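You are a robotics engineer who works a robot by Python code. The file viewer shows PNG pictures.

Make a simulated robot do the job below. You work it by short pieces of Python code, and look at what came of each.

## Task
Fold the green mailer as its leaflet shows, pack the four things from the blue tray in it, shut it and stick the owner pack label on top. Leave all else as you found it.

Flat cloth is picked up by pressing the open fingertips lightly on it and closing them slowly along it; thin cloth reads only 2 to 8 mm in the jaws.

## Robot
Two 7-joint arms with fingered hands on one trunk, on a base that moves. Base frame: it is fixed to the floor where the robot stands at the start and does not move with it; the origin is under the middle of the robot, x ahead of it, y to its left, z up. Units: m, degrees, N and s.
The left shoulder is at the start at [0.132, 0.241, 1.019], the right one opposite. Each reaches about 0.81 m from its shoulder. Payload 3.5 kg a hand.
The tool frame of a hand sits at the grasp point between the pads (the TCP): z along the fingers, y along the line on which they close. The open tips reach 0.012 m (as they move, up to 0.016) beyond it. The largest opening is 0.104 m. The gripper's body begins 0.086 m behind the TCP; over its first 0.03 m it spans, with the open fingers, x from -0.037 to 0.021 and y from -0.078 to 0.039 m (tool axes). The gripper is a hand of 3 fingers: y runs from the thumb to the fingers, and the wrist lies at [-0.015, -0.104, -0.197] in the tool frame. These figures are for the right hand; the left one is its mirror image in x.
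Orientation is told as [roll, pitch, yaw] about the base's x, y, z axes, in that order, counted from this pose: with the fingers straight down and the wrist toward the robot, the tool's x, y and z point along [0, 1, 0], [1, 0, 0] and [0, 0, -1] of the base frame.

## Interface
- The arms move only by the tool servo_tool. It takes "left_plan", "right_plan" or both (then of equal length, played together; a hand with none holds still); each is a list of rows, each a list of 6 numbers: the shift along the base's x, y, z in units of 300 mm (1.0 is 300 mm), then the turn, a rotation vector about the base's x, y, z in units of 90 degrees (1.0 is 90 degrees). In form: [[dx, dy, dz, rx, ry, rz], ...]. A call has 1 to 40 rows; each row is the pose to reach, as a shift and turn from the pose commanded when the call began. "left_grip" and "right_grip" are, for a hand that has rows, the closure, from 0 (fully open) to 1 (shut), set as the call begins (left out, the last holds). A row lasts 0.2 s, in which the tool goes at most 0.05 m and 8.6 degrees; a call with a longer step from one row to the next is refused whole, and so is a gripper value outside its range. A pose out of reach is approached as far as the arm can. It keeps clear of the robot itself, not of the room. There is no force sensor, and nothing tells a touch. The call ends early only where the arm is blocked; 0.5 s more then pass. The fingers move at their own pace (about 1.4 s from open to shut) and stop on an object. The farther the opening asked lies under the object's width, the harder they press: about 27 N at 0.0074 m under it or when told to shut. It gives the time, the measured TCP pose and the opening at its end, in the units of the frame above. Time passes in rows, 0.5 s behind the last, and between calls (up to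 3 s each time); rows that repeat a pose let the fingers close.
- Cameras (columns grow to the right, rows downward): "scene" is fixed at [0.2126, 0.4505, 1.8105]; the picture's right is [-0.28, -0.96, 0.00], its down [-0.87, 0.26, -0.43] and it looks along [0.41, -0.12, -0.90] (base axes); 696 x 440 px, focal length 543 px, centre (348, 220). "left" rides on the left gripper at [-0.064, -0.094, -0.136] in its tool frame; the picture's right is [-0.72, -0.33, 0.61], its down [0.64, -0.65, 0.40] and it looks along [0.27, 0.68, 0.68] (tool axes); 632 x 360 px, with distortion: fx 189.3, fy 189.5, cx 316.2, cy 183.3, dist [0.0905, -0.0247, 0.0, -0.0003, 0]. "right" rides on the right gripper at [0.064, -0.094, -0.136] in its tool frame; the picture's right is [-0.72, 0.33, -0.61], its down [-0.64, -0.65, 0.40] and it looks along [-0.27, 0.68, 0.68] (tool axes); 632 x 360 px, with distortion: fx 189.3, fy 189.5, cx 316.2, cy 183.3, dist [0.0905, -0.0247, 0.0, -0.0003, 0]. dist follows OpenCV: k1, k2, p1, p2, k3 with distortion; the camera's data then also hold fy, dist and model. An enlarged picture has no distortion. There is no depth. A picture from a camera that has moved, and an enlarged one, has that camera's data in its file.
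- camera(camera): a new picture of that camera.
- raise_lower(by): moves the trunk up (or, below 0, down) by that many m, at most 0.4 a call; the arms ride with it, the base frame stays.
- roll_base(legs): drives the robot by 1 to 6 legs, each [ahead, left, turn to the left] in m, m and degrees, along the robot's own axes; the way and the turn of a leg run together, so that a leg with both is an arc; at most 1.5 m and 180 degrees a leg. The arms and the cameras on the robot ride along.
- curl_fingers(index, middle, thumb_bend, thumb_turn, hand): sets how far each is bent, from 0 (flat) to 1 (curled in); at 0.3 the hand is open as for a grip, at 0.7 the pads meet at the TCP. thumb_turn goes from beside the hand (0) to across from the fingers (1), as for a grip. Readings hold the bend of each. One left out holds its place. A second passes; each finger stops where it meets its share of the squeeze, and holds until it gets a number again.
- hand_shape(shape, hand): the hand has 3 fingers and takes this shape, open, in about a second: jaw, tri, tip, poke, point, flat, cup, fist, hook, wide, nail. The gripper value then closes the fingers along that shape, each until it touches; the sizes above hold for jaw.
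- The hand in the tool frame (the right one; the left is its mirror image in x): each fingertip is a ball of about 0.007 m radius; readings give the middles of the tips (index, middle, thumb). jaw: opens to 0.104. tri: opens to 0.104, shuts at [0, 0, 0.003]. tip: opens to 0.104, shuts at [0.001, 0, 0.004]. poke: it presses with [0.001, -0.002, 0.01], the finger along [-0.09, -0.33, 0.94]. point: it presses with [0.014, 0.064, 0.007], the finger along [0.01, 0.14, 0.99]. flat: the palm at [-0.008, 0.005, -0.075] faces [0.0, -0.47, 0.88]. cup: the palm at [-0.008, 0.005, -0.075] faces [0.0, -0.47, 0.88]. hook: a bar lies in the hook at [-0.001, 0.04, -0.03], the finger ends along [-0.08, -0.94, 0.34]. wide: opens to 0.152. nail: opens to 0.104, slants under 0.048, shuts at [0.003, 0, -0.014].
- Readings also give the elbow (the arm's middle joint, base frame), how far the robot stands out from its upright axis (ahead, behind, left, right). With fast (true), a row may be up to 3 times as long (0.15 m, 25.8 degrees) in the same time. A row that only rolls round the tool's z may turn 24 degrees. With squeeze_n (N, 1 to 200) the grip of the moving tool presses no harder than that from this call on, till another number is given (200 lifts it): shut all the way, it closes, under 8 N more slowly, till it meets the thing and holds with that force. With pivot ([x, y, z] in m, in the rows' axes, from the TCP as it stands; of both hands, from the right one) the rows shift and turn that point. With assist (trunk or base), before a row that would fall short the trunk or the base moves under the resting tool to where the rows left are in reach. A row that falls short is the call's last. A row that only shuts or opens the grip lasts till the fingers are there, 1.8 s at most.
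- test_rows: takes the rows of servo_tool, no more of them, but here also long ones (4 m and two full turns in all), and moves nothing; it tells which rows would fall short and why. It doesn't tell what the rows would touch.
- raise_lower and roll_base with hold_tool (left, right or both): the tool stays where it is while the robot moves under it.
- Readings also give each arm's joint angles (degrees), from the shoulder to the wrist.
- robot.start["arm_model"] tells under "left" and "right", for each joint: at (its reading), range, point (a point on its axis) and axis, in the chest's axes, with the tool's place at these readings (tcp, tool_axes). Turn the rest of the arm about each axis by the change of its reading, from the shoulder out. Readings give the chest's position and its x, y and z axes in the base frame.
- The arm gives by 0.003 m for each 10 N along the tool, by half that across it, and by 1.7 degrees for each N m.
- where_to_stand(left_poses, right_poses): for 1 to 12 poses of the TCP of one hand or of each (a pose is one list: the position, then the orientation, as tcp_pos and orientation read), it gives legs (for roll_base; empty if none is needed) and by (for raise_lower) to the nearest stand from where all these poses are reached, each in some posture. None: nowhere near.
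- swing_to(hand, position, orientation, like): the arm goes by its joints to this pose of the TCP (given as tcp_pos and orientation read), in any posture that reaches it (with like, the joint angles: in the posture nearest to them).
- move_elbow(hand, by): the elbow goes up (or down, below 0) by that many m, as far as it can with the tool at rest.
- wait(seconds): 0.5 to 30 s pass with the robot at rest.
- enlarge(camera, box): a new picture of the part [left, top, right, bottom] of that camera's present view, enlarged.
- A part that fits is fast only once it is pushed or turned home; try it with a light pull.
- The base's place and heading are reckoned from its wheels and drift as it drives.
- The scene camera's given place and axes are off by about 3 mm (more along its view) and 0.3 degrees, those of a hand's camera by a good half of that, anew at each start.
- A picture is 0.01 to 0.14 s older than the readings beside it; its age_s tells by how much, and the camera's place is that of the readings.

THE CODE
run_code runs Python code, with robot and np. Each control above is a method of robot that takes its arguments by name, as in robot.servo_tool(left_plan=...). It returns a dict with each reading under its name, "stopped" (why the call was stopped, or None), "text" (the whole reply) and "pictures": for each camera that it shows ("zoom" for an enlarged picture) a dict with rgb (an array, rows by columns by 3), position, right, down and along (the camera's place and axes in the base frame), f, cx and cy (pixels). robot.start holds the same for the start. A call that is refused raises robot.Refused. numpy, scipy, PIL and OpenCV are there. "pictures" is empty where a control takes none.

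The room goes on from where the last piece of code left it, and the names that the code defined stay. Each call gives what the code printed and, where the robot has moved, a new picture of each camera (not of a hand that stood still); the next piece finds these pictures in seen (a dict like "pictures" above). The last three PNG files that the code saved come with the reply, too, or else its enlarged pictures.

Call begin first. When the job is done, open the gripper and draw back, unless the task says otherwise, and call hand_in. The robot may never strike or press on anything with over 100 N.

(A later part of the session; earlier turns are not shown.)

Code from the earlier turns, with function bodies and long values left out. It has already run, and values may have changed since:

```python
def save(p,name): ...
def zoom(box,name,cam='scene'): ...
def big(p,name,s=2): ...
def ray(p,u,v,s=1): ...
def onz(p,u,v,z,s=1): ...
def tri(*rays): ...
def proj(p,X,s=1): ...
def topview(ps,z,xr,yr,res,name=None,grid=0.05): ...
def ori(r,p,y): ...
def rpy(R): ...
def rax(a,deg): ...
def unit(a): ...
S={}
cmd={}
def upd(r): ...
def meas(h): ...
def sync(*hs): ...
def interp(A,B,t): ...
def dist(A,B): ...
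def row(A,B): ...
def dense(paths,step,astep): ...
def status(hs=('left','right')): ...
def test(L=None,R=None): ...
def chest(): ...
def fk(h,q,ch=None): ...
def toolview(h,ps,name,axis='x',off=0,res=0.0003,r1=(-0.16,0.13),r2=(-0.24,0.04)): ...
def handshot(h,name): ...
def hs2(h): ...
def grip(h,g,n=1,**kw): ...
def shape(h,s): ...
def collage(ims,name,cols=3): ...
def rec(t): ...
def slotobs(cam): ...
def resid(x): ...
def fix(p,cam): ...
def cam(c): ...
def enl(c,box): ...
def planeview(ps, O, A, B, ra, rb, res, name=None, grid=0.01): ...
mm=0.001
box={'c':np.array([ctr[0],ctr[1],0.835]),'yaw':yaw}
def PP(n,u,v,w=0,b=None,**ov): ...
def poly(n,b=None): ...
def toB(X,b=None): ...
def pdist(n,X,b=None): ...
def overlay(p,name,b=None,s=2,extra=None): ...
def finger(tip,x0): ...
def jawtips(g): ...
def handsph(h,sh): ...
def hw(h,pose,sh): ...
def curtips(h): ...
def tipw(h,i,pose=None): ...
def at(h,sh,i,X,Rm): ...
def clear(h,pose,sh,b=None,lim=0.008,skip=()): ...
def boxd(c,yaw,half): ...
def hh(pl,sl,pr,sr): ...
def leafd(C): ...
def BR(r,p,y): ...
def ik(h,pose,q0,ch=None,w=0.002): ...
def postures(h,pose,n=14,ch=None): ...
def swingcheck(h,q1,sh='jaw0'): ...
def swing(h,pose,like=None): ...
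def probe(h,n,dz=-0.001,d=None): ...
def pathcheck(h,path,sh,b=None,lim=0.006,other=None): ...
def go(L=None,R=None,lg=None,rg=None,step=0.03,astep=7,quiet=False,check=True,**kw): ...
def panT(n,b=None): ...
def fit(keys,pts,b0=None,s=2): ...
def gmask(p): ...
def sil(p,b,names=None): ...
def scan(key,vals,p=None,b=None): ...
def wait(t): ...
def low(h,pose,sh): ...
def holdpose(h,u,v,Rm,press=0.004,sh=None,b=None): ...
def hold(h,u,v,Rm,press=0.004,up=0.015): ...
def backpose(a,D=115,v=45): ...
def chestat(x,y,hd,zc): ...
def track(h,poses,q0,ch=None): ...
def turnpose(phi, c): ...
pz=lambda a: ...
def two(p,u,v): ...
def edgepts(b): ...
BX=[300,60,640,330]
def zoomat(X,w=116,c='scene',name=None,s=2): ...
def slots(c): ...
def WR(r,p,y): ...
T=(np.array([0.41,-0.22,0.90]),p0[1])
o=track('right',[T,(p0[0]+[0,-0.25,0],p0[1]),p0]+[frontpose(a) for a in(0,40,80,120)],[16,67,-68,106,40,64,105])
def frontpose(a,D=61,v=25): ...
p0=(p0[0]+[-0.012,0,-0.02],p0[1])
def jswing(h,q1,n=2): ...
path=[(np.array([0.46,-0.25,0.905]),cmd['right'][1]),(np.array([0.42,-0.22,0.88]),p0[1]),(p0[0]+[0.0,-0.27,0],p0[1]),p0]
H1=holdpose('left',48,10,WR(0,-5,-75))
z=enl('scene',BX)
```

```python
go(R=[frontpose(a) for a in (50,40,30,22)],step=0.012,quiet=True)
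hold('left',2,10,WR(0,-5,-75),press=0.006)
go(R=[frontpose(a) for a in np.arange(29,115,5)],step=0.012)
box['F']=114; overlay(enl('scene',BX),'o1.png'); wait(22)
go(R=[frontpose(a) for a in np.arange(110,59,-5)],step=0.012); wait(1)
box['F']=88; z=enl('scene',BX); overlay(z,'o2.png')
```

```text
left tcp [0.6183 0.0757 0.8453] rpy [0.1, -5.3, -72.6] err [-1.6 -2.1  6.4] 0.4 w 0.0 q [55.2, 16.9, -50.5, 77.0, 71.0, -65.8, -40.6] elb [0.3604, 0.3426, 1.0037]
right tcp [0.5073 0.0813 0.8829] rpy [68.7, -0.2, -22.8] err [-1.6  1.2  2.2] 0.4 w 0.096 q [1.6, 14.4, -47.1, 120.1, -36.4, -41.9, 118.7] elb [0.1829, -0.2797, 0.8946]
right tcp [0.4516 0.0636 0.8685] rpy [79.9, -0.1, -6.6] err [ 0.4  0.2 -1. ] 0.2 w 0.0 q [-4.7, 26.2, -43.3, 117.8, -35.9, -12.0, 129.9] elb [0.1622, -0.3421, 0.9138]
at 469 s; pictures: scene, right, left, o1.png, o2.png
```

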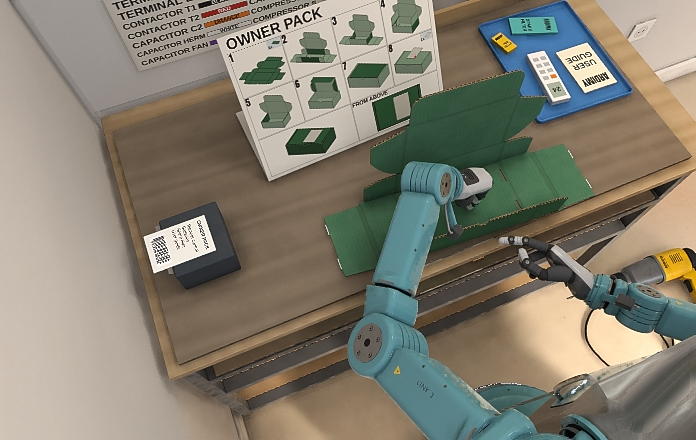

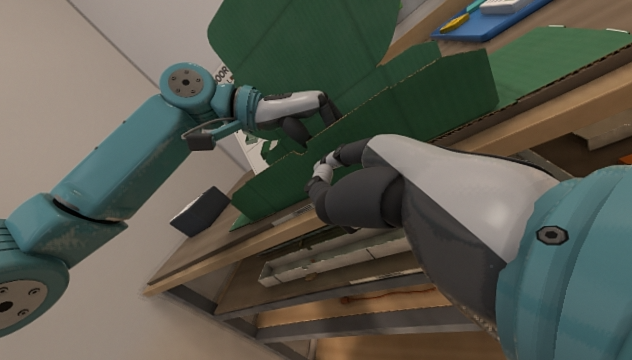

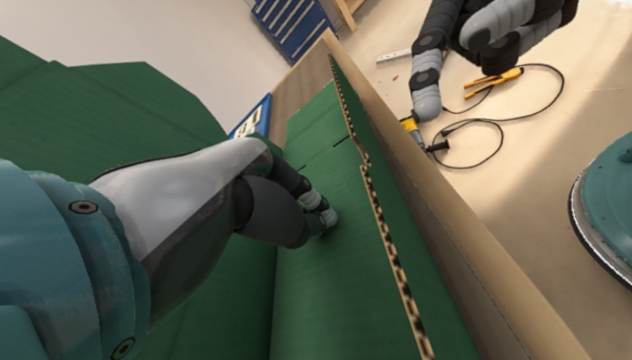

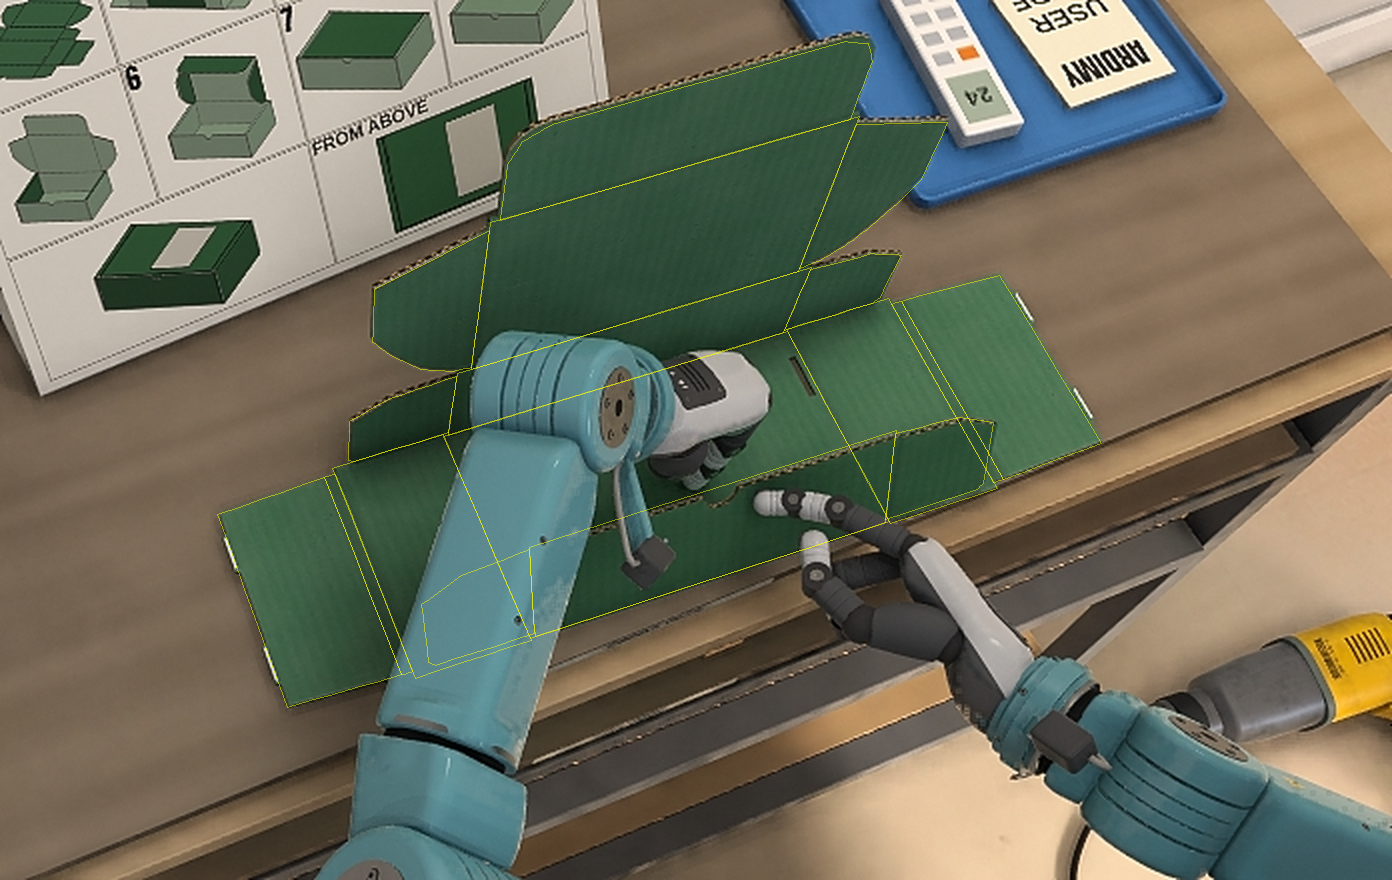

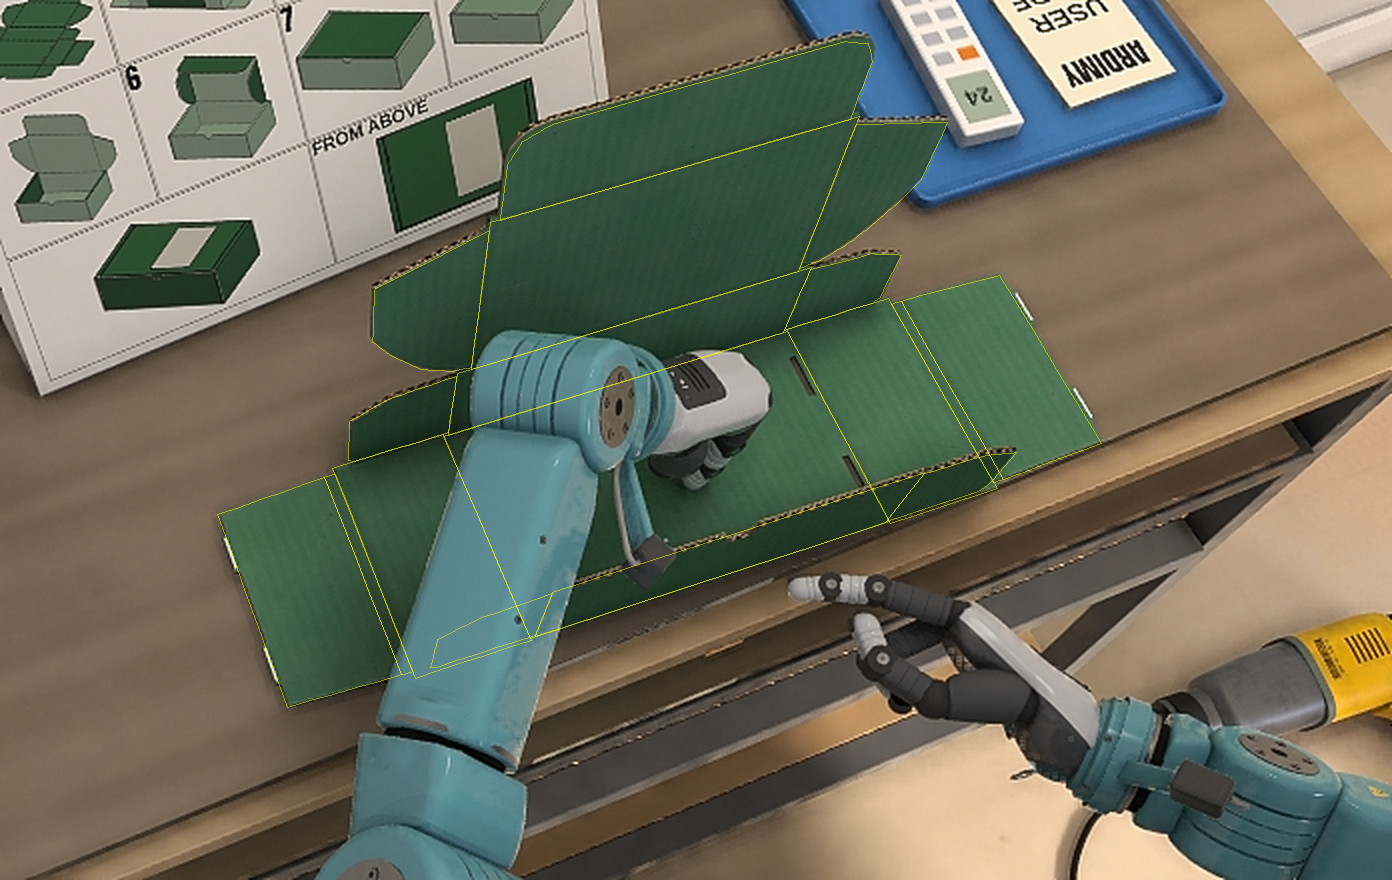

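```python
def earpose(n,a,d=54,w=32,roll=68,yw=0):
    s=1 if n[-1]=='p' else -1; h='right' if s>0 else 'left'; f=1 if n[1]=='F' else -1
    return at(h,'point',0,PP(n,f*(72+w),s*(115.5+d),-8.3,**{n:a}),WR(s*roll,0,s*yw))
H=holdpose('left',0,30,WR(0,-5,-75))
for n,yw in(('eFp',-15),('eBp',10)):
  for a in(-12,0,20,45,70,90,108):
    b=dict(box,**{n:max(a,0)}); 
    if n=='eBp': b['eFp']=80
    P=earpose(n,a,yw=yw); print(n,a,clear('right',P,'point',b,skip=('idxT',)),clear('left',H,'jaw1',b,skip=('idxT','midT','thT')),hh(H,'jaw1',P,'point'))
print(test(R=[earpose('eFp',a,yw=-15) for a in(-12,20,60,108,20)]+[earpose('eBp',a,yw=10) for a in(-12,20,60,108)]))
```

```text
eFp -12 {} {('base', 'idx'): 0, ('base', 'th'): 1, ('base', 'mid'): 1, ('table', 'idx'): 2, ('table', 'th'): 3, ('table', 'mid'): 3} (129, 'idx', 'idxT')
eFp 0 {('eFp', 'idx'): 1} {('base', 'idx'): 0, ('base', 'th'): 1, ('base', 'mid'): 1, ('table', 'idx'): 2, ('table', 'th'): 3, ('table', 'mid'): 3} (125, 'idx', 'idxT')
eFp 20 {('eFp', 'idx'): 3} {('base', 'idx'): 0, ('base', 'th'): 1, ('base', 'mid'): 1, ('table', 'idx'): 2, ('table', 'th'): 3, ('table', 'mid'): 3} (115, 'idx', 'idxT')
eFp 45 {('eFp', 'idx'): 6} {('base', 'idx'): 0, ('base', 'th'): 1, ('base', 'mid'): 1, ('table', 'idx'): 2, ('table', 'th'): 3, ('table', 'mid'): 3} (98, 'idx', 'idxT')
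eFp 70 {('eFp', 'idx'): 7} {('base', 'idx'): 0, ('base', 'th'): 1, ('base', 'mid'): 1, ('table', 'idx'): 2, ('table', 'th'): 3, ('table', 'mid'): 3} (76, 'idx', 'idxT')
eFp 90 {('eFp', 'idx'): 7} {('base', 'idx'): 0, ('base', 'th'): 1, ('base', 'mid'): 1, ('table', 'idx'): 2, ('table', 'th'): 3, ('table', 'mid'): 3} (58, 'idx', 'idxT')
eFp 108 {('F', 'th'): -5, ('F', 'mid'): 7, ('eFp', 'idx'): 7, ('eFp', 'th'): -4, ('eFp', 'thT'): 3} {('base', 'idx'): 0, ('base', 'th'): 1, ('base', 'mid'): 1, ('table', 'idx'): 2, ('table', 'th'): 3, ('table', 'mid'): 3} (41, 'idx', 'idxT')
eBp -12 {('eBp', 'thT'): 6} {('base', 'idx'): 0, ('base', 'th'): 1, ('base', 'mid'): 1, ('table', 'idx'): 2, ('table', 'th'): 3, ('table', 'mid'): 3} (125, 'mid', 'idxT')
eBp 0 {('eBp', 'idx'): 3} {('base', 'idx'): 0, ('base', 'th'): 1, ('base', 'mid'): 1, ('table', 'idx'): 2, ('table', 'th'): 3, ('table', 'mid'): 3} (122, 'mid', 'idxT')
eBp 20 {('eBp', 'idx'): 5} {('base', 'idx'): 0, ('base', 'th'): 1, ('base', 'mid'): 1, ('table', 'idx'): 2, ('table', 'th'): 3, ('table', 'mid'): 3} (114, 'mid', 'idxT')
eBp 45 {('eBp', 'idx'): 7} {('base', 'idx'): 0, ('base', 'th'): 1, ('base', 'mid'): 1, ('table', 'idx'): 2, ('table', 'th'): 3, ('table', 'mid'): 3} (98, 'mid', 'idxT')
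eBp 70 {('eBp', 'idx'): 7} {('base', 'idx'): 0, ('base', 'th'): 1, ('base', 'mid'): 1, ('table', 'idx'): 2, ('table', 'th'): 3, ('table', 'mid'): 3} (78, 'idx', 'idxT')
eBp 90 {('eBp', 'idx'): 7} {('base', 'idx'): 0, ('base', 'th'): 1, ('base', 'mid'): 1, ('table', 'idx'): 2, ('table', 'th'): 3, ('table', 'mid'): 3} (59, 'idx', 'idxT')
eBp 108 {('eFp', 'thT'): 0, ('eFp', 'th'): 5, ('eBp', 'idx'): 6} {('base', 'idx'): 0, ('base', 'th'): 1, ('base', 'mid'): 1, ('table', 'idx'): 2, ('table', 'th'): 3, ('table', 'mid'): 3} (43, 'idx', 'idxT')
every row is in reach
right fingertips at the last pose, as now bent (base frame): [[0.646, -0.018, 0.868], [0.59, -0.093, 0.867], [0.619, -0.048, 0.882]]
at 469 s; pictures: scene
```

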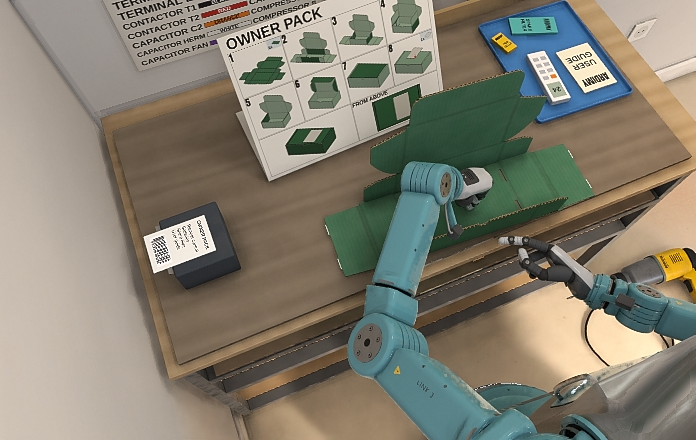

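```python
def earpose(n,a,d=54,w=33,roll=66):
    s=1 if n[-1]=='p' else -1; h='right' if s>0 else 'left'; f=1 if n[1]=='F' else -1
    yw=np.interp(a,[0,40,108],[-15,-5,28] if f>0 else [12,15,28])
    return at(h,'point',0,PP(n,f*(72+w),s*(115.5+d),-8.3,**{n:a}),WR(s*roll,0,s*yw))
def out(P,dv,du=0,dw=0): return (P[0]+panT('base')[0]@np.array([du,dv,dw])*mm,P[1])
for a in(70,90,108):
    print(clear('right',earpose('eFp',a),'point',dict(box,eFp=a,eBp=82),skip=('idxT',)),clear('right',earpose('eBp',a),'point',dict(box,eBp=a),skip=('idxT',)))
hold('left',0,30,WR(0,-5,-75),press=0.006)
P0=earpose('eBp',-14); c=cmd['right']
path=[out(c,200,0,20),out(P0,70,60,10),out(P0,50,0,5),P0]; pathcheck('right',path,'point',lim=0.008,other='jaw1')
go(R=path)
go(R=[earpose('eBp',a) for a in np.arange(-6,107,8)],step=0.012)
box['eBp']=106; overlay(enl('scene',BX),'o1.png'); wait(18)
go(R=[earpose('eBp',a) for a in np.arange(98,41,-8)],step=0.012); wait(0.5)
box['eBp']=80; z=enl('scene',BX); overlay(z,'o2.png')
```

```text
{('eFp', 'idx'): 6} {('eBp', 'idx'): 7}
{('eFp', 'idx'): 6} {('eBp', 'idx'): 6}
{('eFp', 'idx'): 7, ('eBp', 'idx'): 6} {('eBp', 'idx'): 4}
left tcp [0.6203 0.0569 0.8457] rpy [0.1, -5.3, -72.7] err [-2.4 -1.   7.4] 0.3 w 0.0 q [56.0, 14.0, -51.3, 75.3, 69.4, -65.3, -39.4] elb [0.3669, 0.3301, 1.0063]
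right clear: {('eBp', 'thT'): 5} (82, 'th', 'idxT')
right tcp [ 0.6638 -0.0924  0.8537] rpy [66.0, 0.2, 14.2] err [ 0.6  2.6 -0.7] 0.2 w 0.0 q [43.9, 42.6, -52.2, 71.0, -45.6, 37.3, 164.9] elb [0.3597, -0.3969, 1.0085]
right tcp [ 0.5934 -0.0544  0.8569] rpy [66.1, 0.1, 30.0] err [-0.1  1.2  0.8] 0.2 w 0.0 q [43.4, 41.9, -54.3, 76.5, -48.7, 46.3, 163.8] elb [0.361, -0.3899, 1.0052]
right tcp [ 0.6128 -0.0961  0.8557] rpy [65.9, 0.1, 17.7] err [-0.6 -0.4  0.2] 0.2 w 0.0 q [37.6, 48.4, -50.8, 82.3, -46.0, 35.4, 165.3] elb [0.3321, -0.4205, 1.0109]
at 499 s; pictures: scene, right, left, o1.png, o2.png
```

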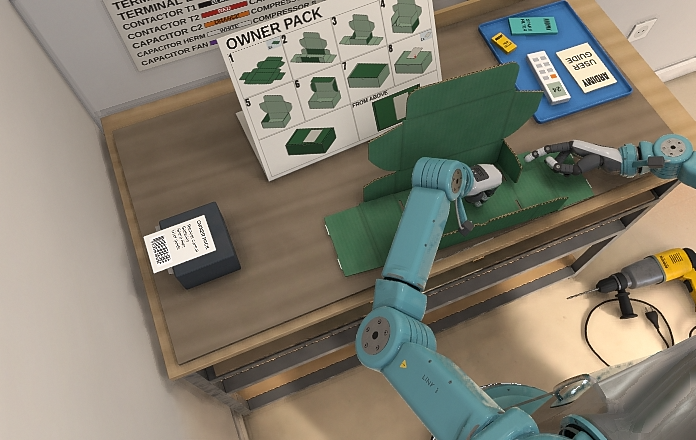

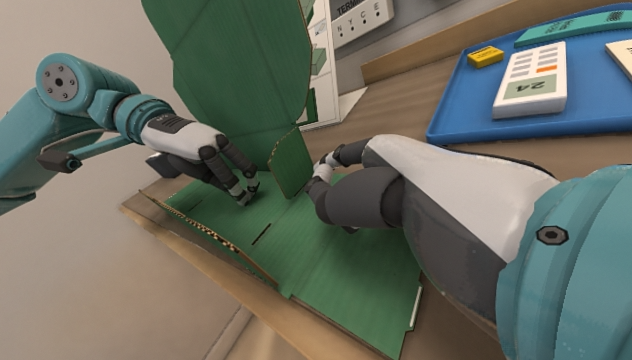

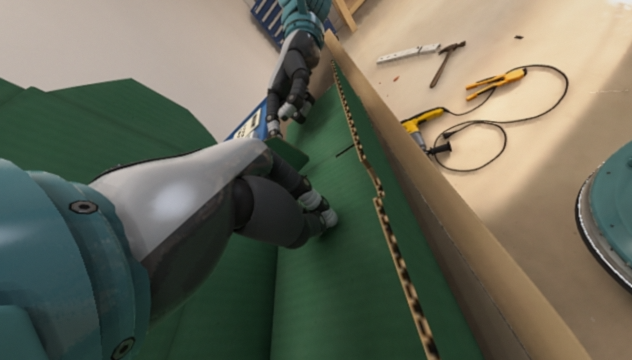

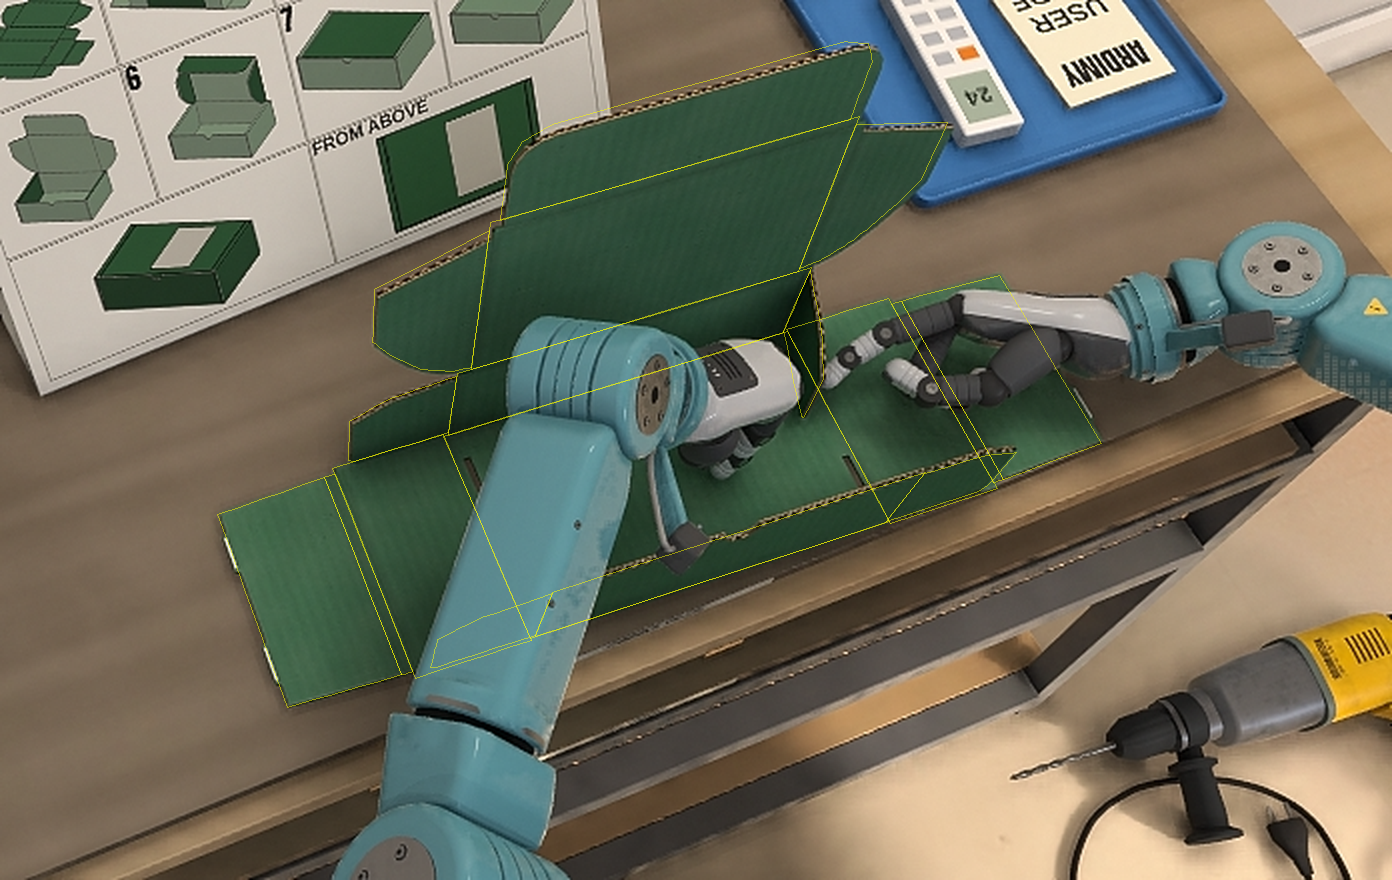

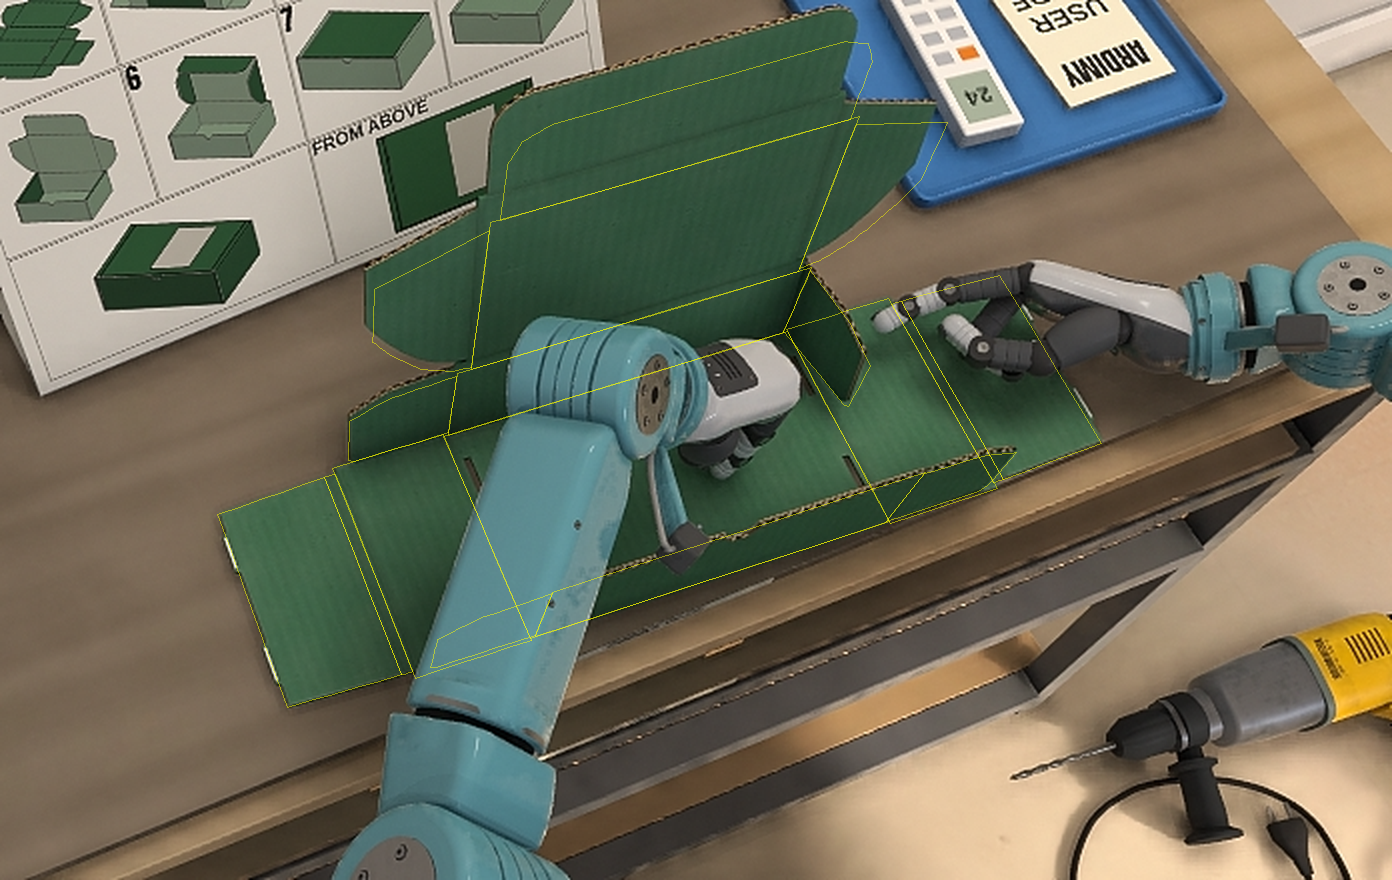

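```python
box['eBp']=81; box['B']=86
P0=earpose('eFp',-16); c=cmd['right']
path=[out(c,50,0,10),out(P0,50,0,10),P0]; pathcheck('right',path,'point',lim=0.008,other='jaw1')
go(R=path)
go(R=[earpose('eFp',a) for a in np.arange(-6,107,8)],step=0.012); wait(18)
go(R=[earpose('eFp',a) for a in np.arange(98,41,-8)],step=0.012); wait(0.5)
box['eFp']=80; z=enl('scene',BX); overlay(z,'o2.png')
```

```text
right clear: {} (112, 'mid', 'idxT')
right tcp [ 0.4712 -0.0725  0.8543] rpy [66.1, -0.2, -12.9] err [0.7 0.2 0.3] 0.3 w 0.0 q [-12.0, 48.9, -32.9, 127.9, -32.2, -19.5, 135.7] elb [0.1625, -0.4458, 0.9845]
right tcp [ 0.5546 -0.0576  0.8576] rpy [65.9, 0.0, 28.9] err [-1.1 -1.   0.9] 0.4 w 0.0 q [56.4, 52.2, -83.1, 87.9, -19.3, 31.4, 145.3] elb [0.3695, -0.4277, 1.0592]
right tcp [ 0.523  -0.0788  0.8567] rpy [66.1, -0.1, -1.9] err [ 0.3 -0.2  0.8] 0.2 w 0.0003 q [11.3, 57.8, -45.6, 116.8, -12.4, -6.8, 130.2] elb [0.246, -0.4626, 1.0159]
at 525 s; pictures: scene, right, o2.png
```

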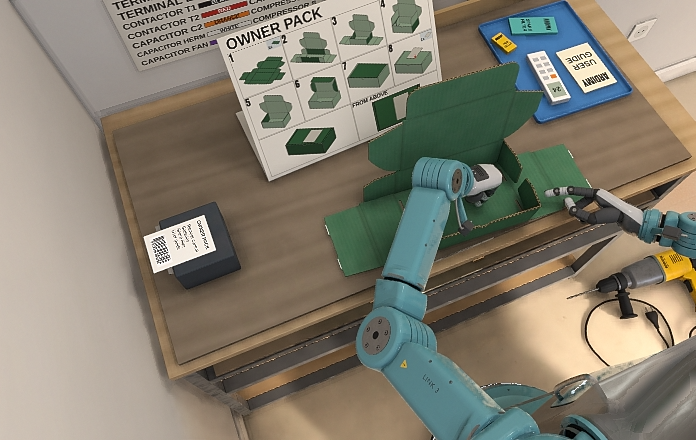

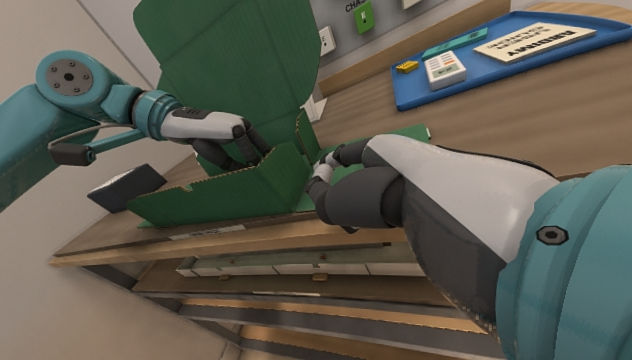

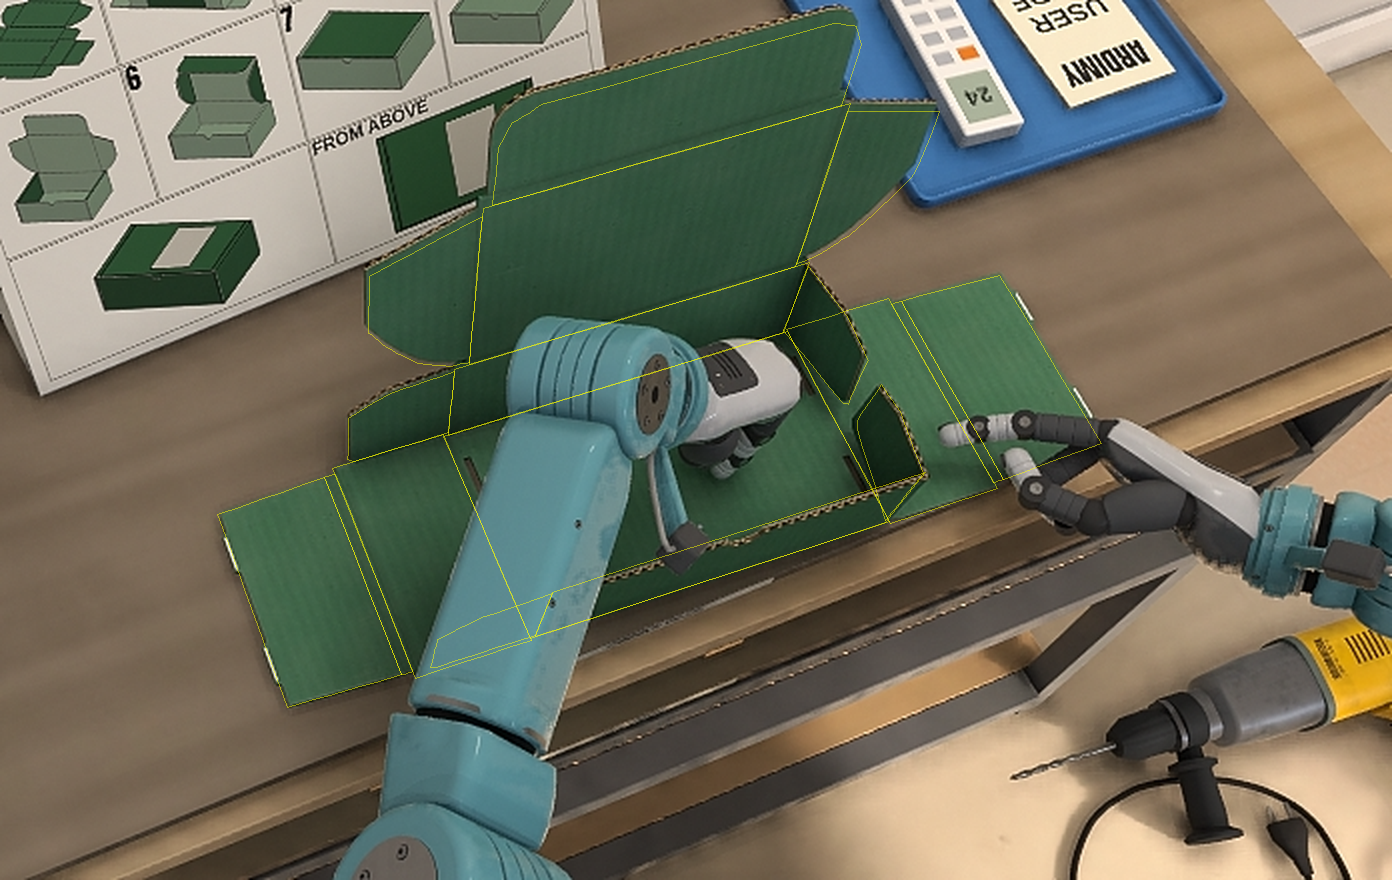

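```python
box.update(B=85,F=86)
c=cmd['left']; go(L=[(c[0]+[0,0,0.10],c[1]),(np.array([0.52,0.33,0.98]),WR(-20,-5,-40))],R=[out(cmd['right'],40,0,20),(np.array([0.56,-0.17,0.98]),WR(40,-5,30))],quiet=True)
shape('left','point'); shape('right','jaw'); grip('right',1); print(S['left_fingertips']); status()
HR=holdpose('right',0,-30,WR(0,-5,75)); up=(HR[0]+[0,0,0.11],HR[1])
print(test(R=[up,HR])); print(track('right',[up,HR],[56,14,-51,75,69,-65,-39]))
P0=earpose('eBm',-14)
PL=[out(P0,-50,60,60),out(P0,-40,0,5),P0]+[earpose('eBm',a) for a in(20,60,106,40)]+[out(earpose('eFm',-16),-50,0,10)]+[earpose('eFm',a) for a in(-16,20,60,106)]
print(test(L=PL)); 
for q0 in([44,42,-52,71,-45,37,165],[44,42,-52,71,135,-37,-15]):
    for o in track('left',PL,q0): print(o)
    print()
pathcheck('left',PL[:3],'point',lim=0.02)
```

```text
[[-0.0137, 0.0638, 0.0], [0.0103, -0.0071, -0.0567], [-0.0179, 0.0312, -0.0267]]
left tcp [0.518  0.3295 0.9816] rpy [-19.8, -5.0, -37.6] err [-2.  -0.5  1.6] 0.3 w 0.0961 q [37.3, 61.0, -18.7, 104.8, 98.6, -73.9, -13.6] elb [0.2122, 0.5188, 1.072]
right tcp [ 0.5591 -0.1689  0.9804] rpy [40.1, -5.0, 32.1] err [-0.9  1.1  0.4] 0.1 w 0.0 q [101.3, 76.8, -109.6, 110.7, -44.9, 32.8, 167.5] elb [0.3152, -0.4999, 1.1886]
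every row is in reach
right fingertips at the last pose, as now bent (base frame): [[0.615, 0.122, 0.838], [0.632, 0.118, 0.839], [0.619, 0.111, 0.839]]
[(array([ 72.,  12., -61.,  81.,  70., -66., -14.]), 0.0, 35), (array([ 64.,  12., -68.,  72.,  69., -53., -23.]), 0.0, 35)]
every row is in reach
left fingertips at the last pose, as now bent (base frame): [[0.597, 0.196, 0.872], [0.559, 0.281, 0.873], [0.578, 0.23, 0.886]]
(array([ 56.,  58., -66.,  69., -25.,  54., 155.]), 0.0, 17)
(array([ 65.,  34., -77.,  27., -18.,  69., 143.]), 0.0, 25)
(array([ 66.,  37., -87.,  40.,  -8.,  57., 141.]), 0.0, 31)
(array([ 67.,  45., -93.,  53.,  -3.,  53., 138.]), 0.0, 34)
(array([ 69.,  47., -96.,  60.,  -4.,  54., 137.]), 0.0, 35)
(array([ 70.,  41., -97.,  55.,  -8.,  60., 138.]), 0.0, 34)
(array([ 68.,  48., -96.,  59.,  -2.,  52., 136.]), 0.0, 36)
(array([ 34.,  81., -81., 116.,  74.,  25.,  57.]), 0.0, 28)
(array([ 25.,  74., -72., 119.,  93.,  22.,  33.]), 0.0, 25)
(array([ 35.,  72., -75., 111.,  66.,  15.,  63.]), 0.0, 33)
(array([  64.,   65., -100.,   95.,   20.,   26.,  113.]), 0.0, 47)
(array([  72.,   50., -103.,   70.,   -3.,   52.,  133.]), 0.0, 39)

(array([ 39.,  49., -32.,  69., 128., -63., -12.]), 0.0, 36)
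(array([ 55.,  27., -21.,  27., 109., -77., -28.]), 0.0, 25)
(array([ 48.,  24., -15.,  40., 102., -73., -21.]), 0.0, 38)
(array([ 40.,  27., -13.,  53., 102., -74., -16.]), 0.0, 41)
(array([ 36.,  29., -14.,  60., 104., -76., -15.]), 0.0, 39)
(array([ 42.,  27., -21.,  55., 106., -80., -18.]), 0.0, 35)
(array([ 36.,  29., -14.,  59., 104., -73., -14.]), 0.0, 42)
(array([-23.,  44.,   5., 116., 104., -26.,   5.]), 0.0, 28)
(array([-21.,  38.,  -2., 119.,  86., -24.,  17.]), 0.0, 25)
(array([-10.,  35.,  -1., 111.,  91., -36.,  11.]), 0.0, 33)
(array([  8.,  37.,  -7.,  95., 102., -52.,   0.]), 0.0, 49)
(array([ 32.,  33., -21.,  70., 109., -75., -14.]), 0.0, 40)

left clear: {('eBm', 'idxT'): 13, ('disp', 'wrist'): -6, ('Im', 'mid'): 12, ('table', 'mid'): 14, ('eBm', 'idx'): 16, ('eBm', 'thT'): 5, ('eBm', 'th'): 14, ('Tm', 'mid'): 17}
at 536 s; pictures: scene, right, left
```

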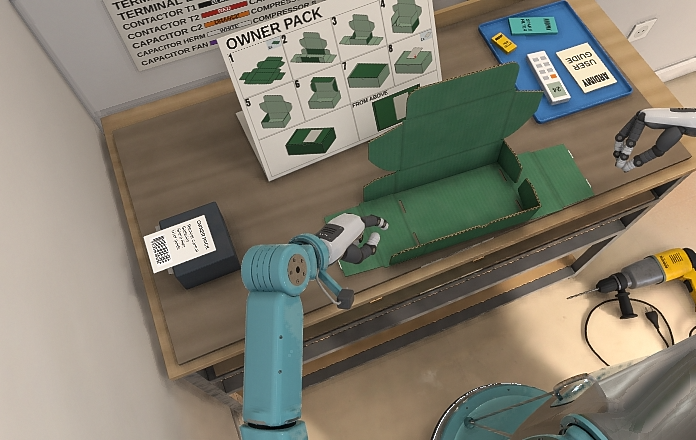

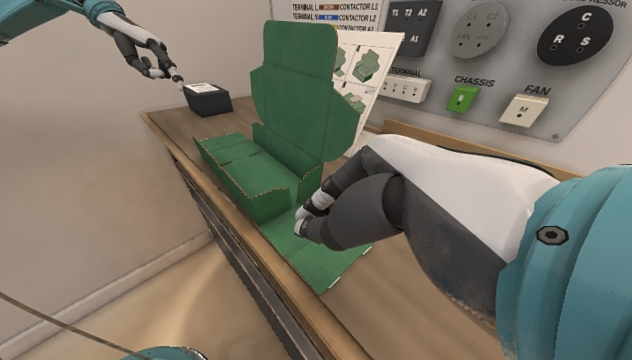

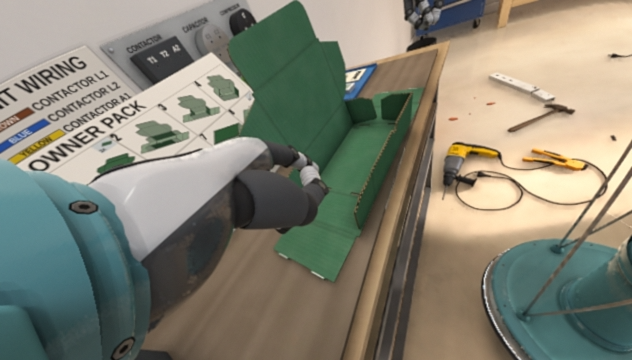

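```python
T=(np.array([0.56,-0.15,1.06]),WR(0,-5,60)); go(R=(np.array([0.56,-0.17,1.06]),cmd['right'][1]),quiet=True)
q=track('right',[T]*2,[60,50,-40,100,100,-70,-30])[-1]; print(q); swingcheck('right',q[0],'jaw1')
EP=lambda n,a:earpose(n,a,roll=54)
P0=EP('eBm',-14)
PL=[out(P0,-30,60,70),out(P0,-30,0,15),P0]
pathcheck('left',PL,'point',lim=0.02)
for n in('eBm','eFm'):
  for a in(0,30,70,106): print(n,a,clear('left',EP(n,a),'point',dict(box,**{'eBm':81,n:a}),skip=('idxT','idx'),lim=0.01))
swing('right',T,q[0])
```

```text
(array([ 75.,  65., -52., 121.,  94., -68.,  -4.]), 0.0, 23)
wall gap 0.846 zmin 1.044 {}
left clear: {('eBm', 'idxT'): 7, ('eBm', 'idx'): 15, ('eBm', 'thT'): 3, ('eBm', 'th'): 13} 
eBm 0 {}
eBm 30 {}
eBm 70 {}
eBm 106 {}
eFm 0 {}
eFm 30 {}
eFm 70 {}
eFm 106 {}
right tcp [ 0.5604 -0.1485  1.0603] rpy [0.1, -5.0, 62.3] err [0.4 1.5 0.3] 0.1 w 0.0 q [76.2, 65.4, -52.1, 121.0, 94.0, -68.0, -3.4] elb [0.3563, -0.4718, 1.1519]
at 541 s; pictures: scene, right
```

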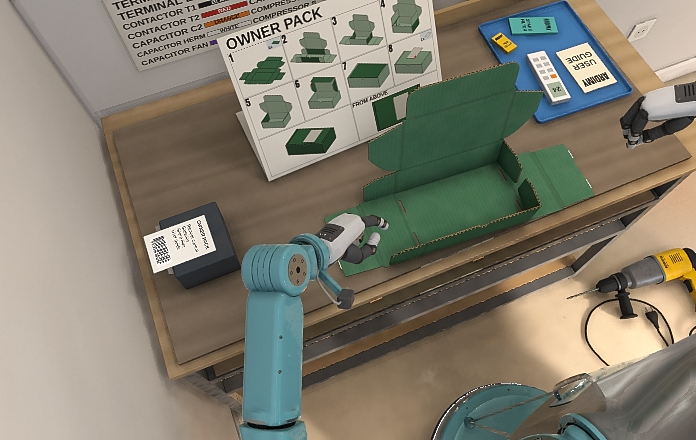

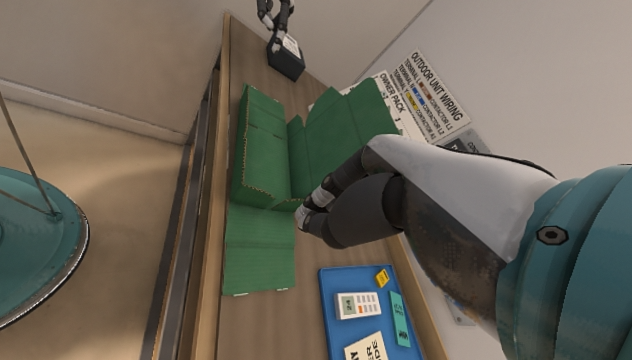

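```python
pathcheck('right',[up],'jaw1',lim=0.015); go(R=up,quiet=True); hold('right',0,-30,WR(0,-5,75),press=0.006)
PL=[out(P0,-38,60,70),out(P0,-36,0,15),P0]; pathcheck('left',PL,'point',lim=0.012,other='jaw1')
go(L=PL)
go(L=[EP('eBm',a) for a in np.arange(-6,107,8)],step=0.012); wait(18)
go(L=[EP('eBm',a) for a in np.arange(98,41,-8)],step=0.012); box['eBm']=81
P0=EP('eFm',-16); c=cmd['left']
path=[out(c,-50,0,10),out(P0,-50,0,10),P0]; pathcheck('left',path,'point',lim=0.012,other='jaw1')
z=enl('scene',BX); overlay(z,'o2.png')
```

```text
right clear: {} 
right tcp [0.6213 0.1191 0.8453] rpy [0.0, -5.3, 77.2] err [0.9 1.2 5.3] 0.3 w 0.0 q [66.1, 12.2, -69.7, 73.0, 71.0, -51.7, -21.4] elb [0.4494, -0.2372, 1.0392]
left clear: {('eBm', 'thT'): 3} (126, 'idxT', 'mid')
left tcp [0.6486 0.2756 0.8548] rpy [-54.0, -0.3, -9.9] err [-2.9 -0.4  0.4] 0.3 w 0.0961 q [44.7, 31.6, -24.8, 57.7, 99.6, -63.5, -12.4] elb [0.2999, 0.4194, 0.994]
left tcp [0.5847 0.2313 0.8624] rpy [-54.0, -0.1, -25.2] err [-1.2  0.2  1.5] 0.2 w 0.0961 q [40.9, 33.9, -28.1, 68.9, 102.4, -71.0, -13.8] elb [0.2835, 0.4248, 0.9893]
left tcp [0.6008 0.2728 0.8585] rpy [-54.0, -0.2, -13.3] err [-1.2  0.  -0.3] 0.2 w 0.0961 q [36.3, 37.4, -23.5, 71.1, 102.0, -63.5, -9.6] elb [0.2608, 0.4446, 0.9882]
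left clear: {} (112, 'idxT', 'mid')
at 574 s; pictures: scene, right, left, o2.png
```

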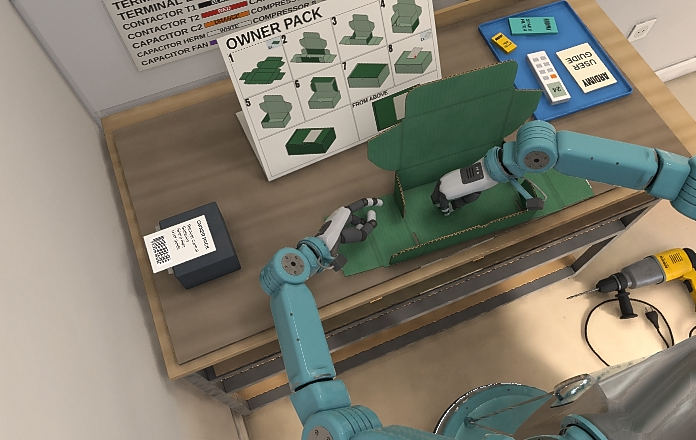

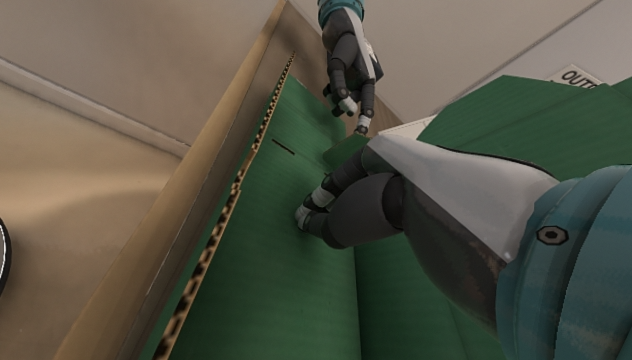

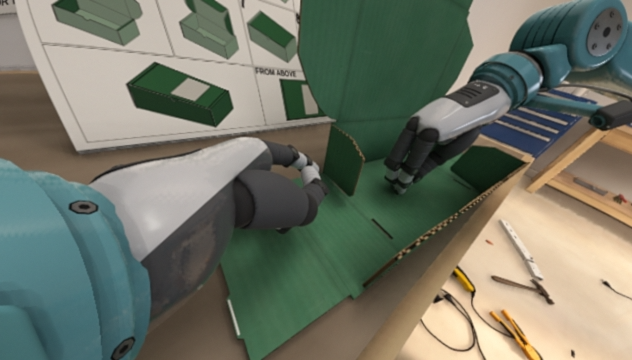

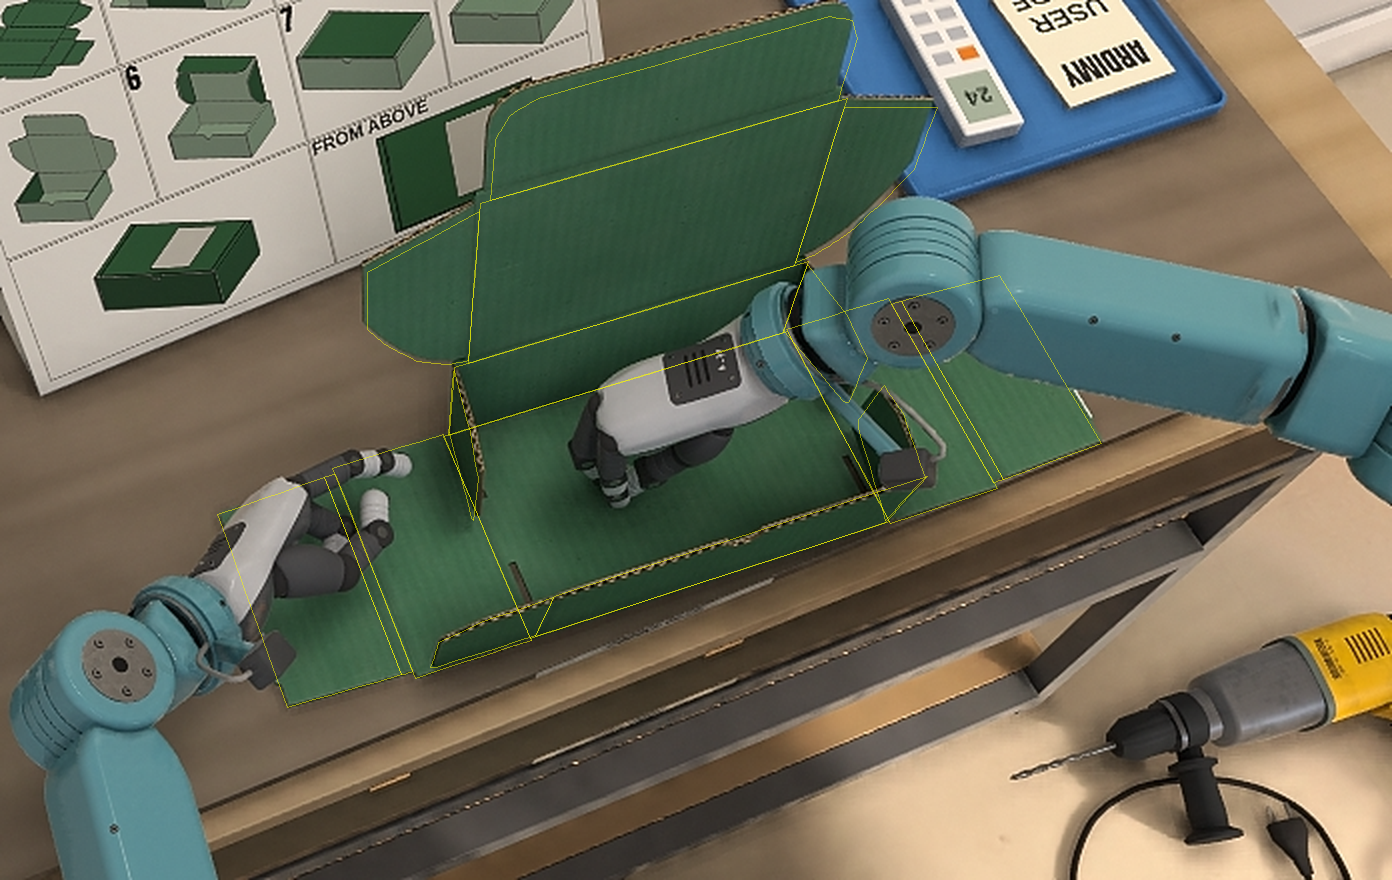

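```python
box['eBm']=84
go(L=path)
go(L=[EP('eFm',a) for a in np.arange(-7,106,8)],step=0.012); wait(18)
go(L=[EP('eFm',a) for a in np.arange(97,41,-8)],step=0.012); box['eFm']=81
go(L=out(cmd['left'],-50,0,30),quiet=True)
z=enl('scene',BX); overlay(z,'o2.png')
```

```text
left tcp [0.4572 0.2394 0.8542] rpy [-54.2, -0.3, 17.3] err [ 0.5  0.7 -0.5] 0.4 w 0.0961 q [-19.8, 43.8, -3.5, 126.9, 52.1, -28.1, 47.7] elb [0.0406, 0.4524, 0.9847]
left tcp [0.5436 0.2292 0.8613] rpy [-54.3, -0.2, -24.3] err [-0.7 -0.3  1.3] 0.4 w 0.0961 q [32.5, 40.9, -28.7, 81.9, 105.8, -64.7, -10.4] elb [0.2422, 0.4528, 0.9824]
left tcp [0.5122 0.2501 0.8594] rpy [-54.0, -0.2, 2.8] err [-2.1  1.5  0.7] 0.2 w 0.096 q [7.7, 55.8, -22.7, 109.3, 91.6, -29.2, 18.4] elb [0.1383, 0.4973, 1.0097]
at 601 s; pictures: scene, left, o2.png
```

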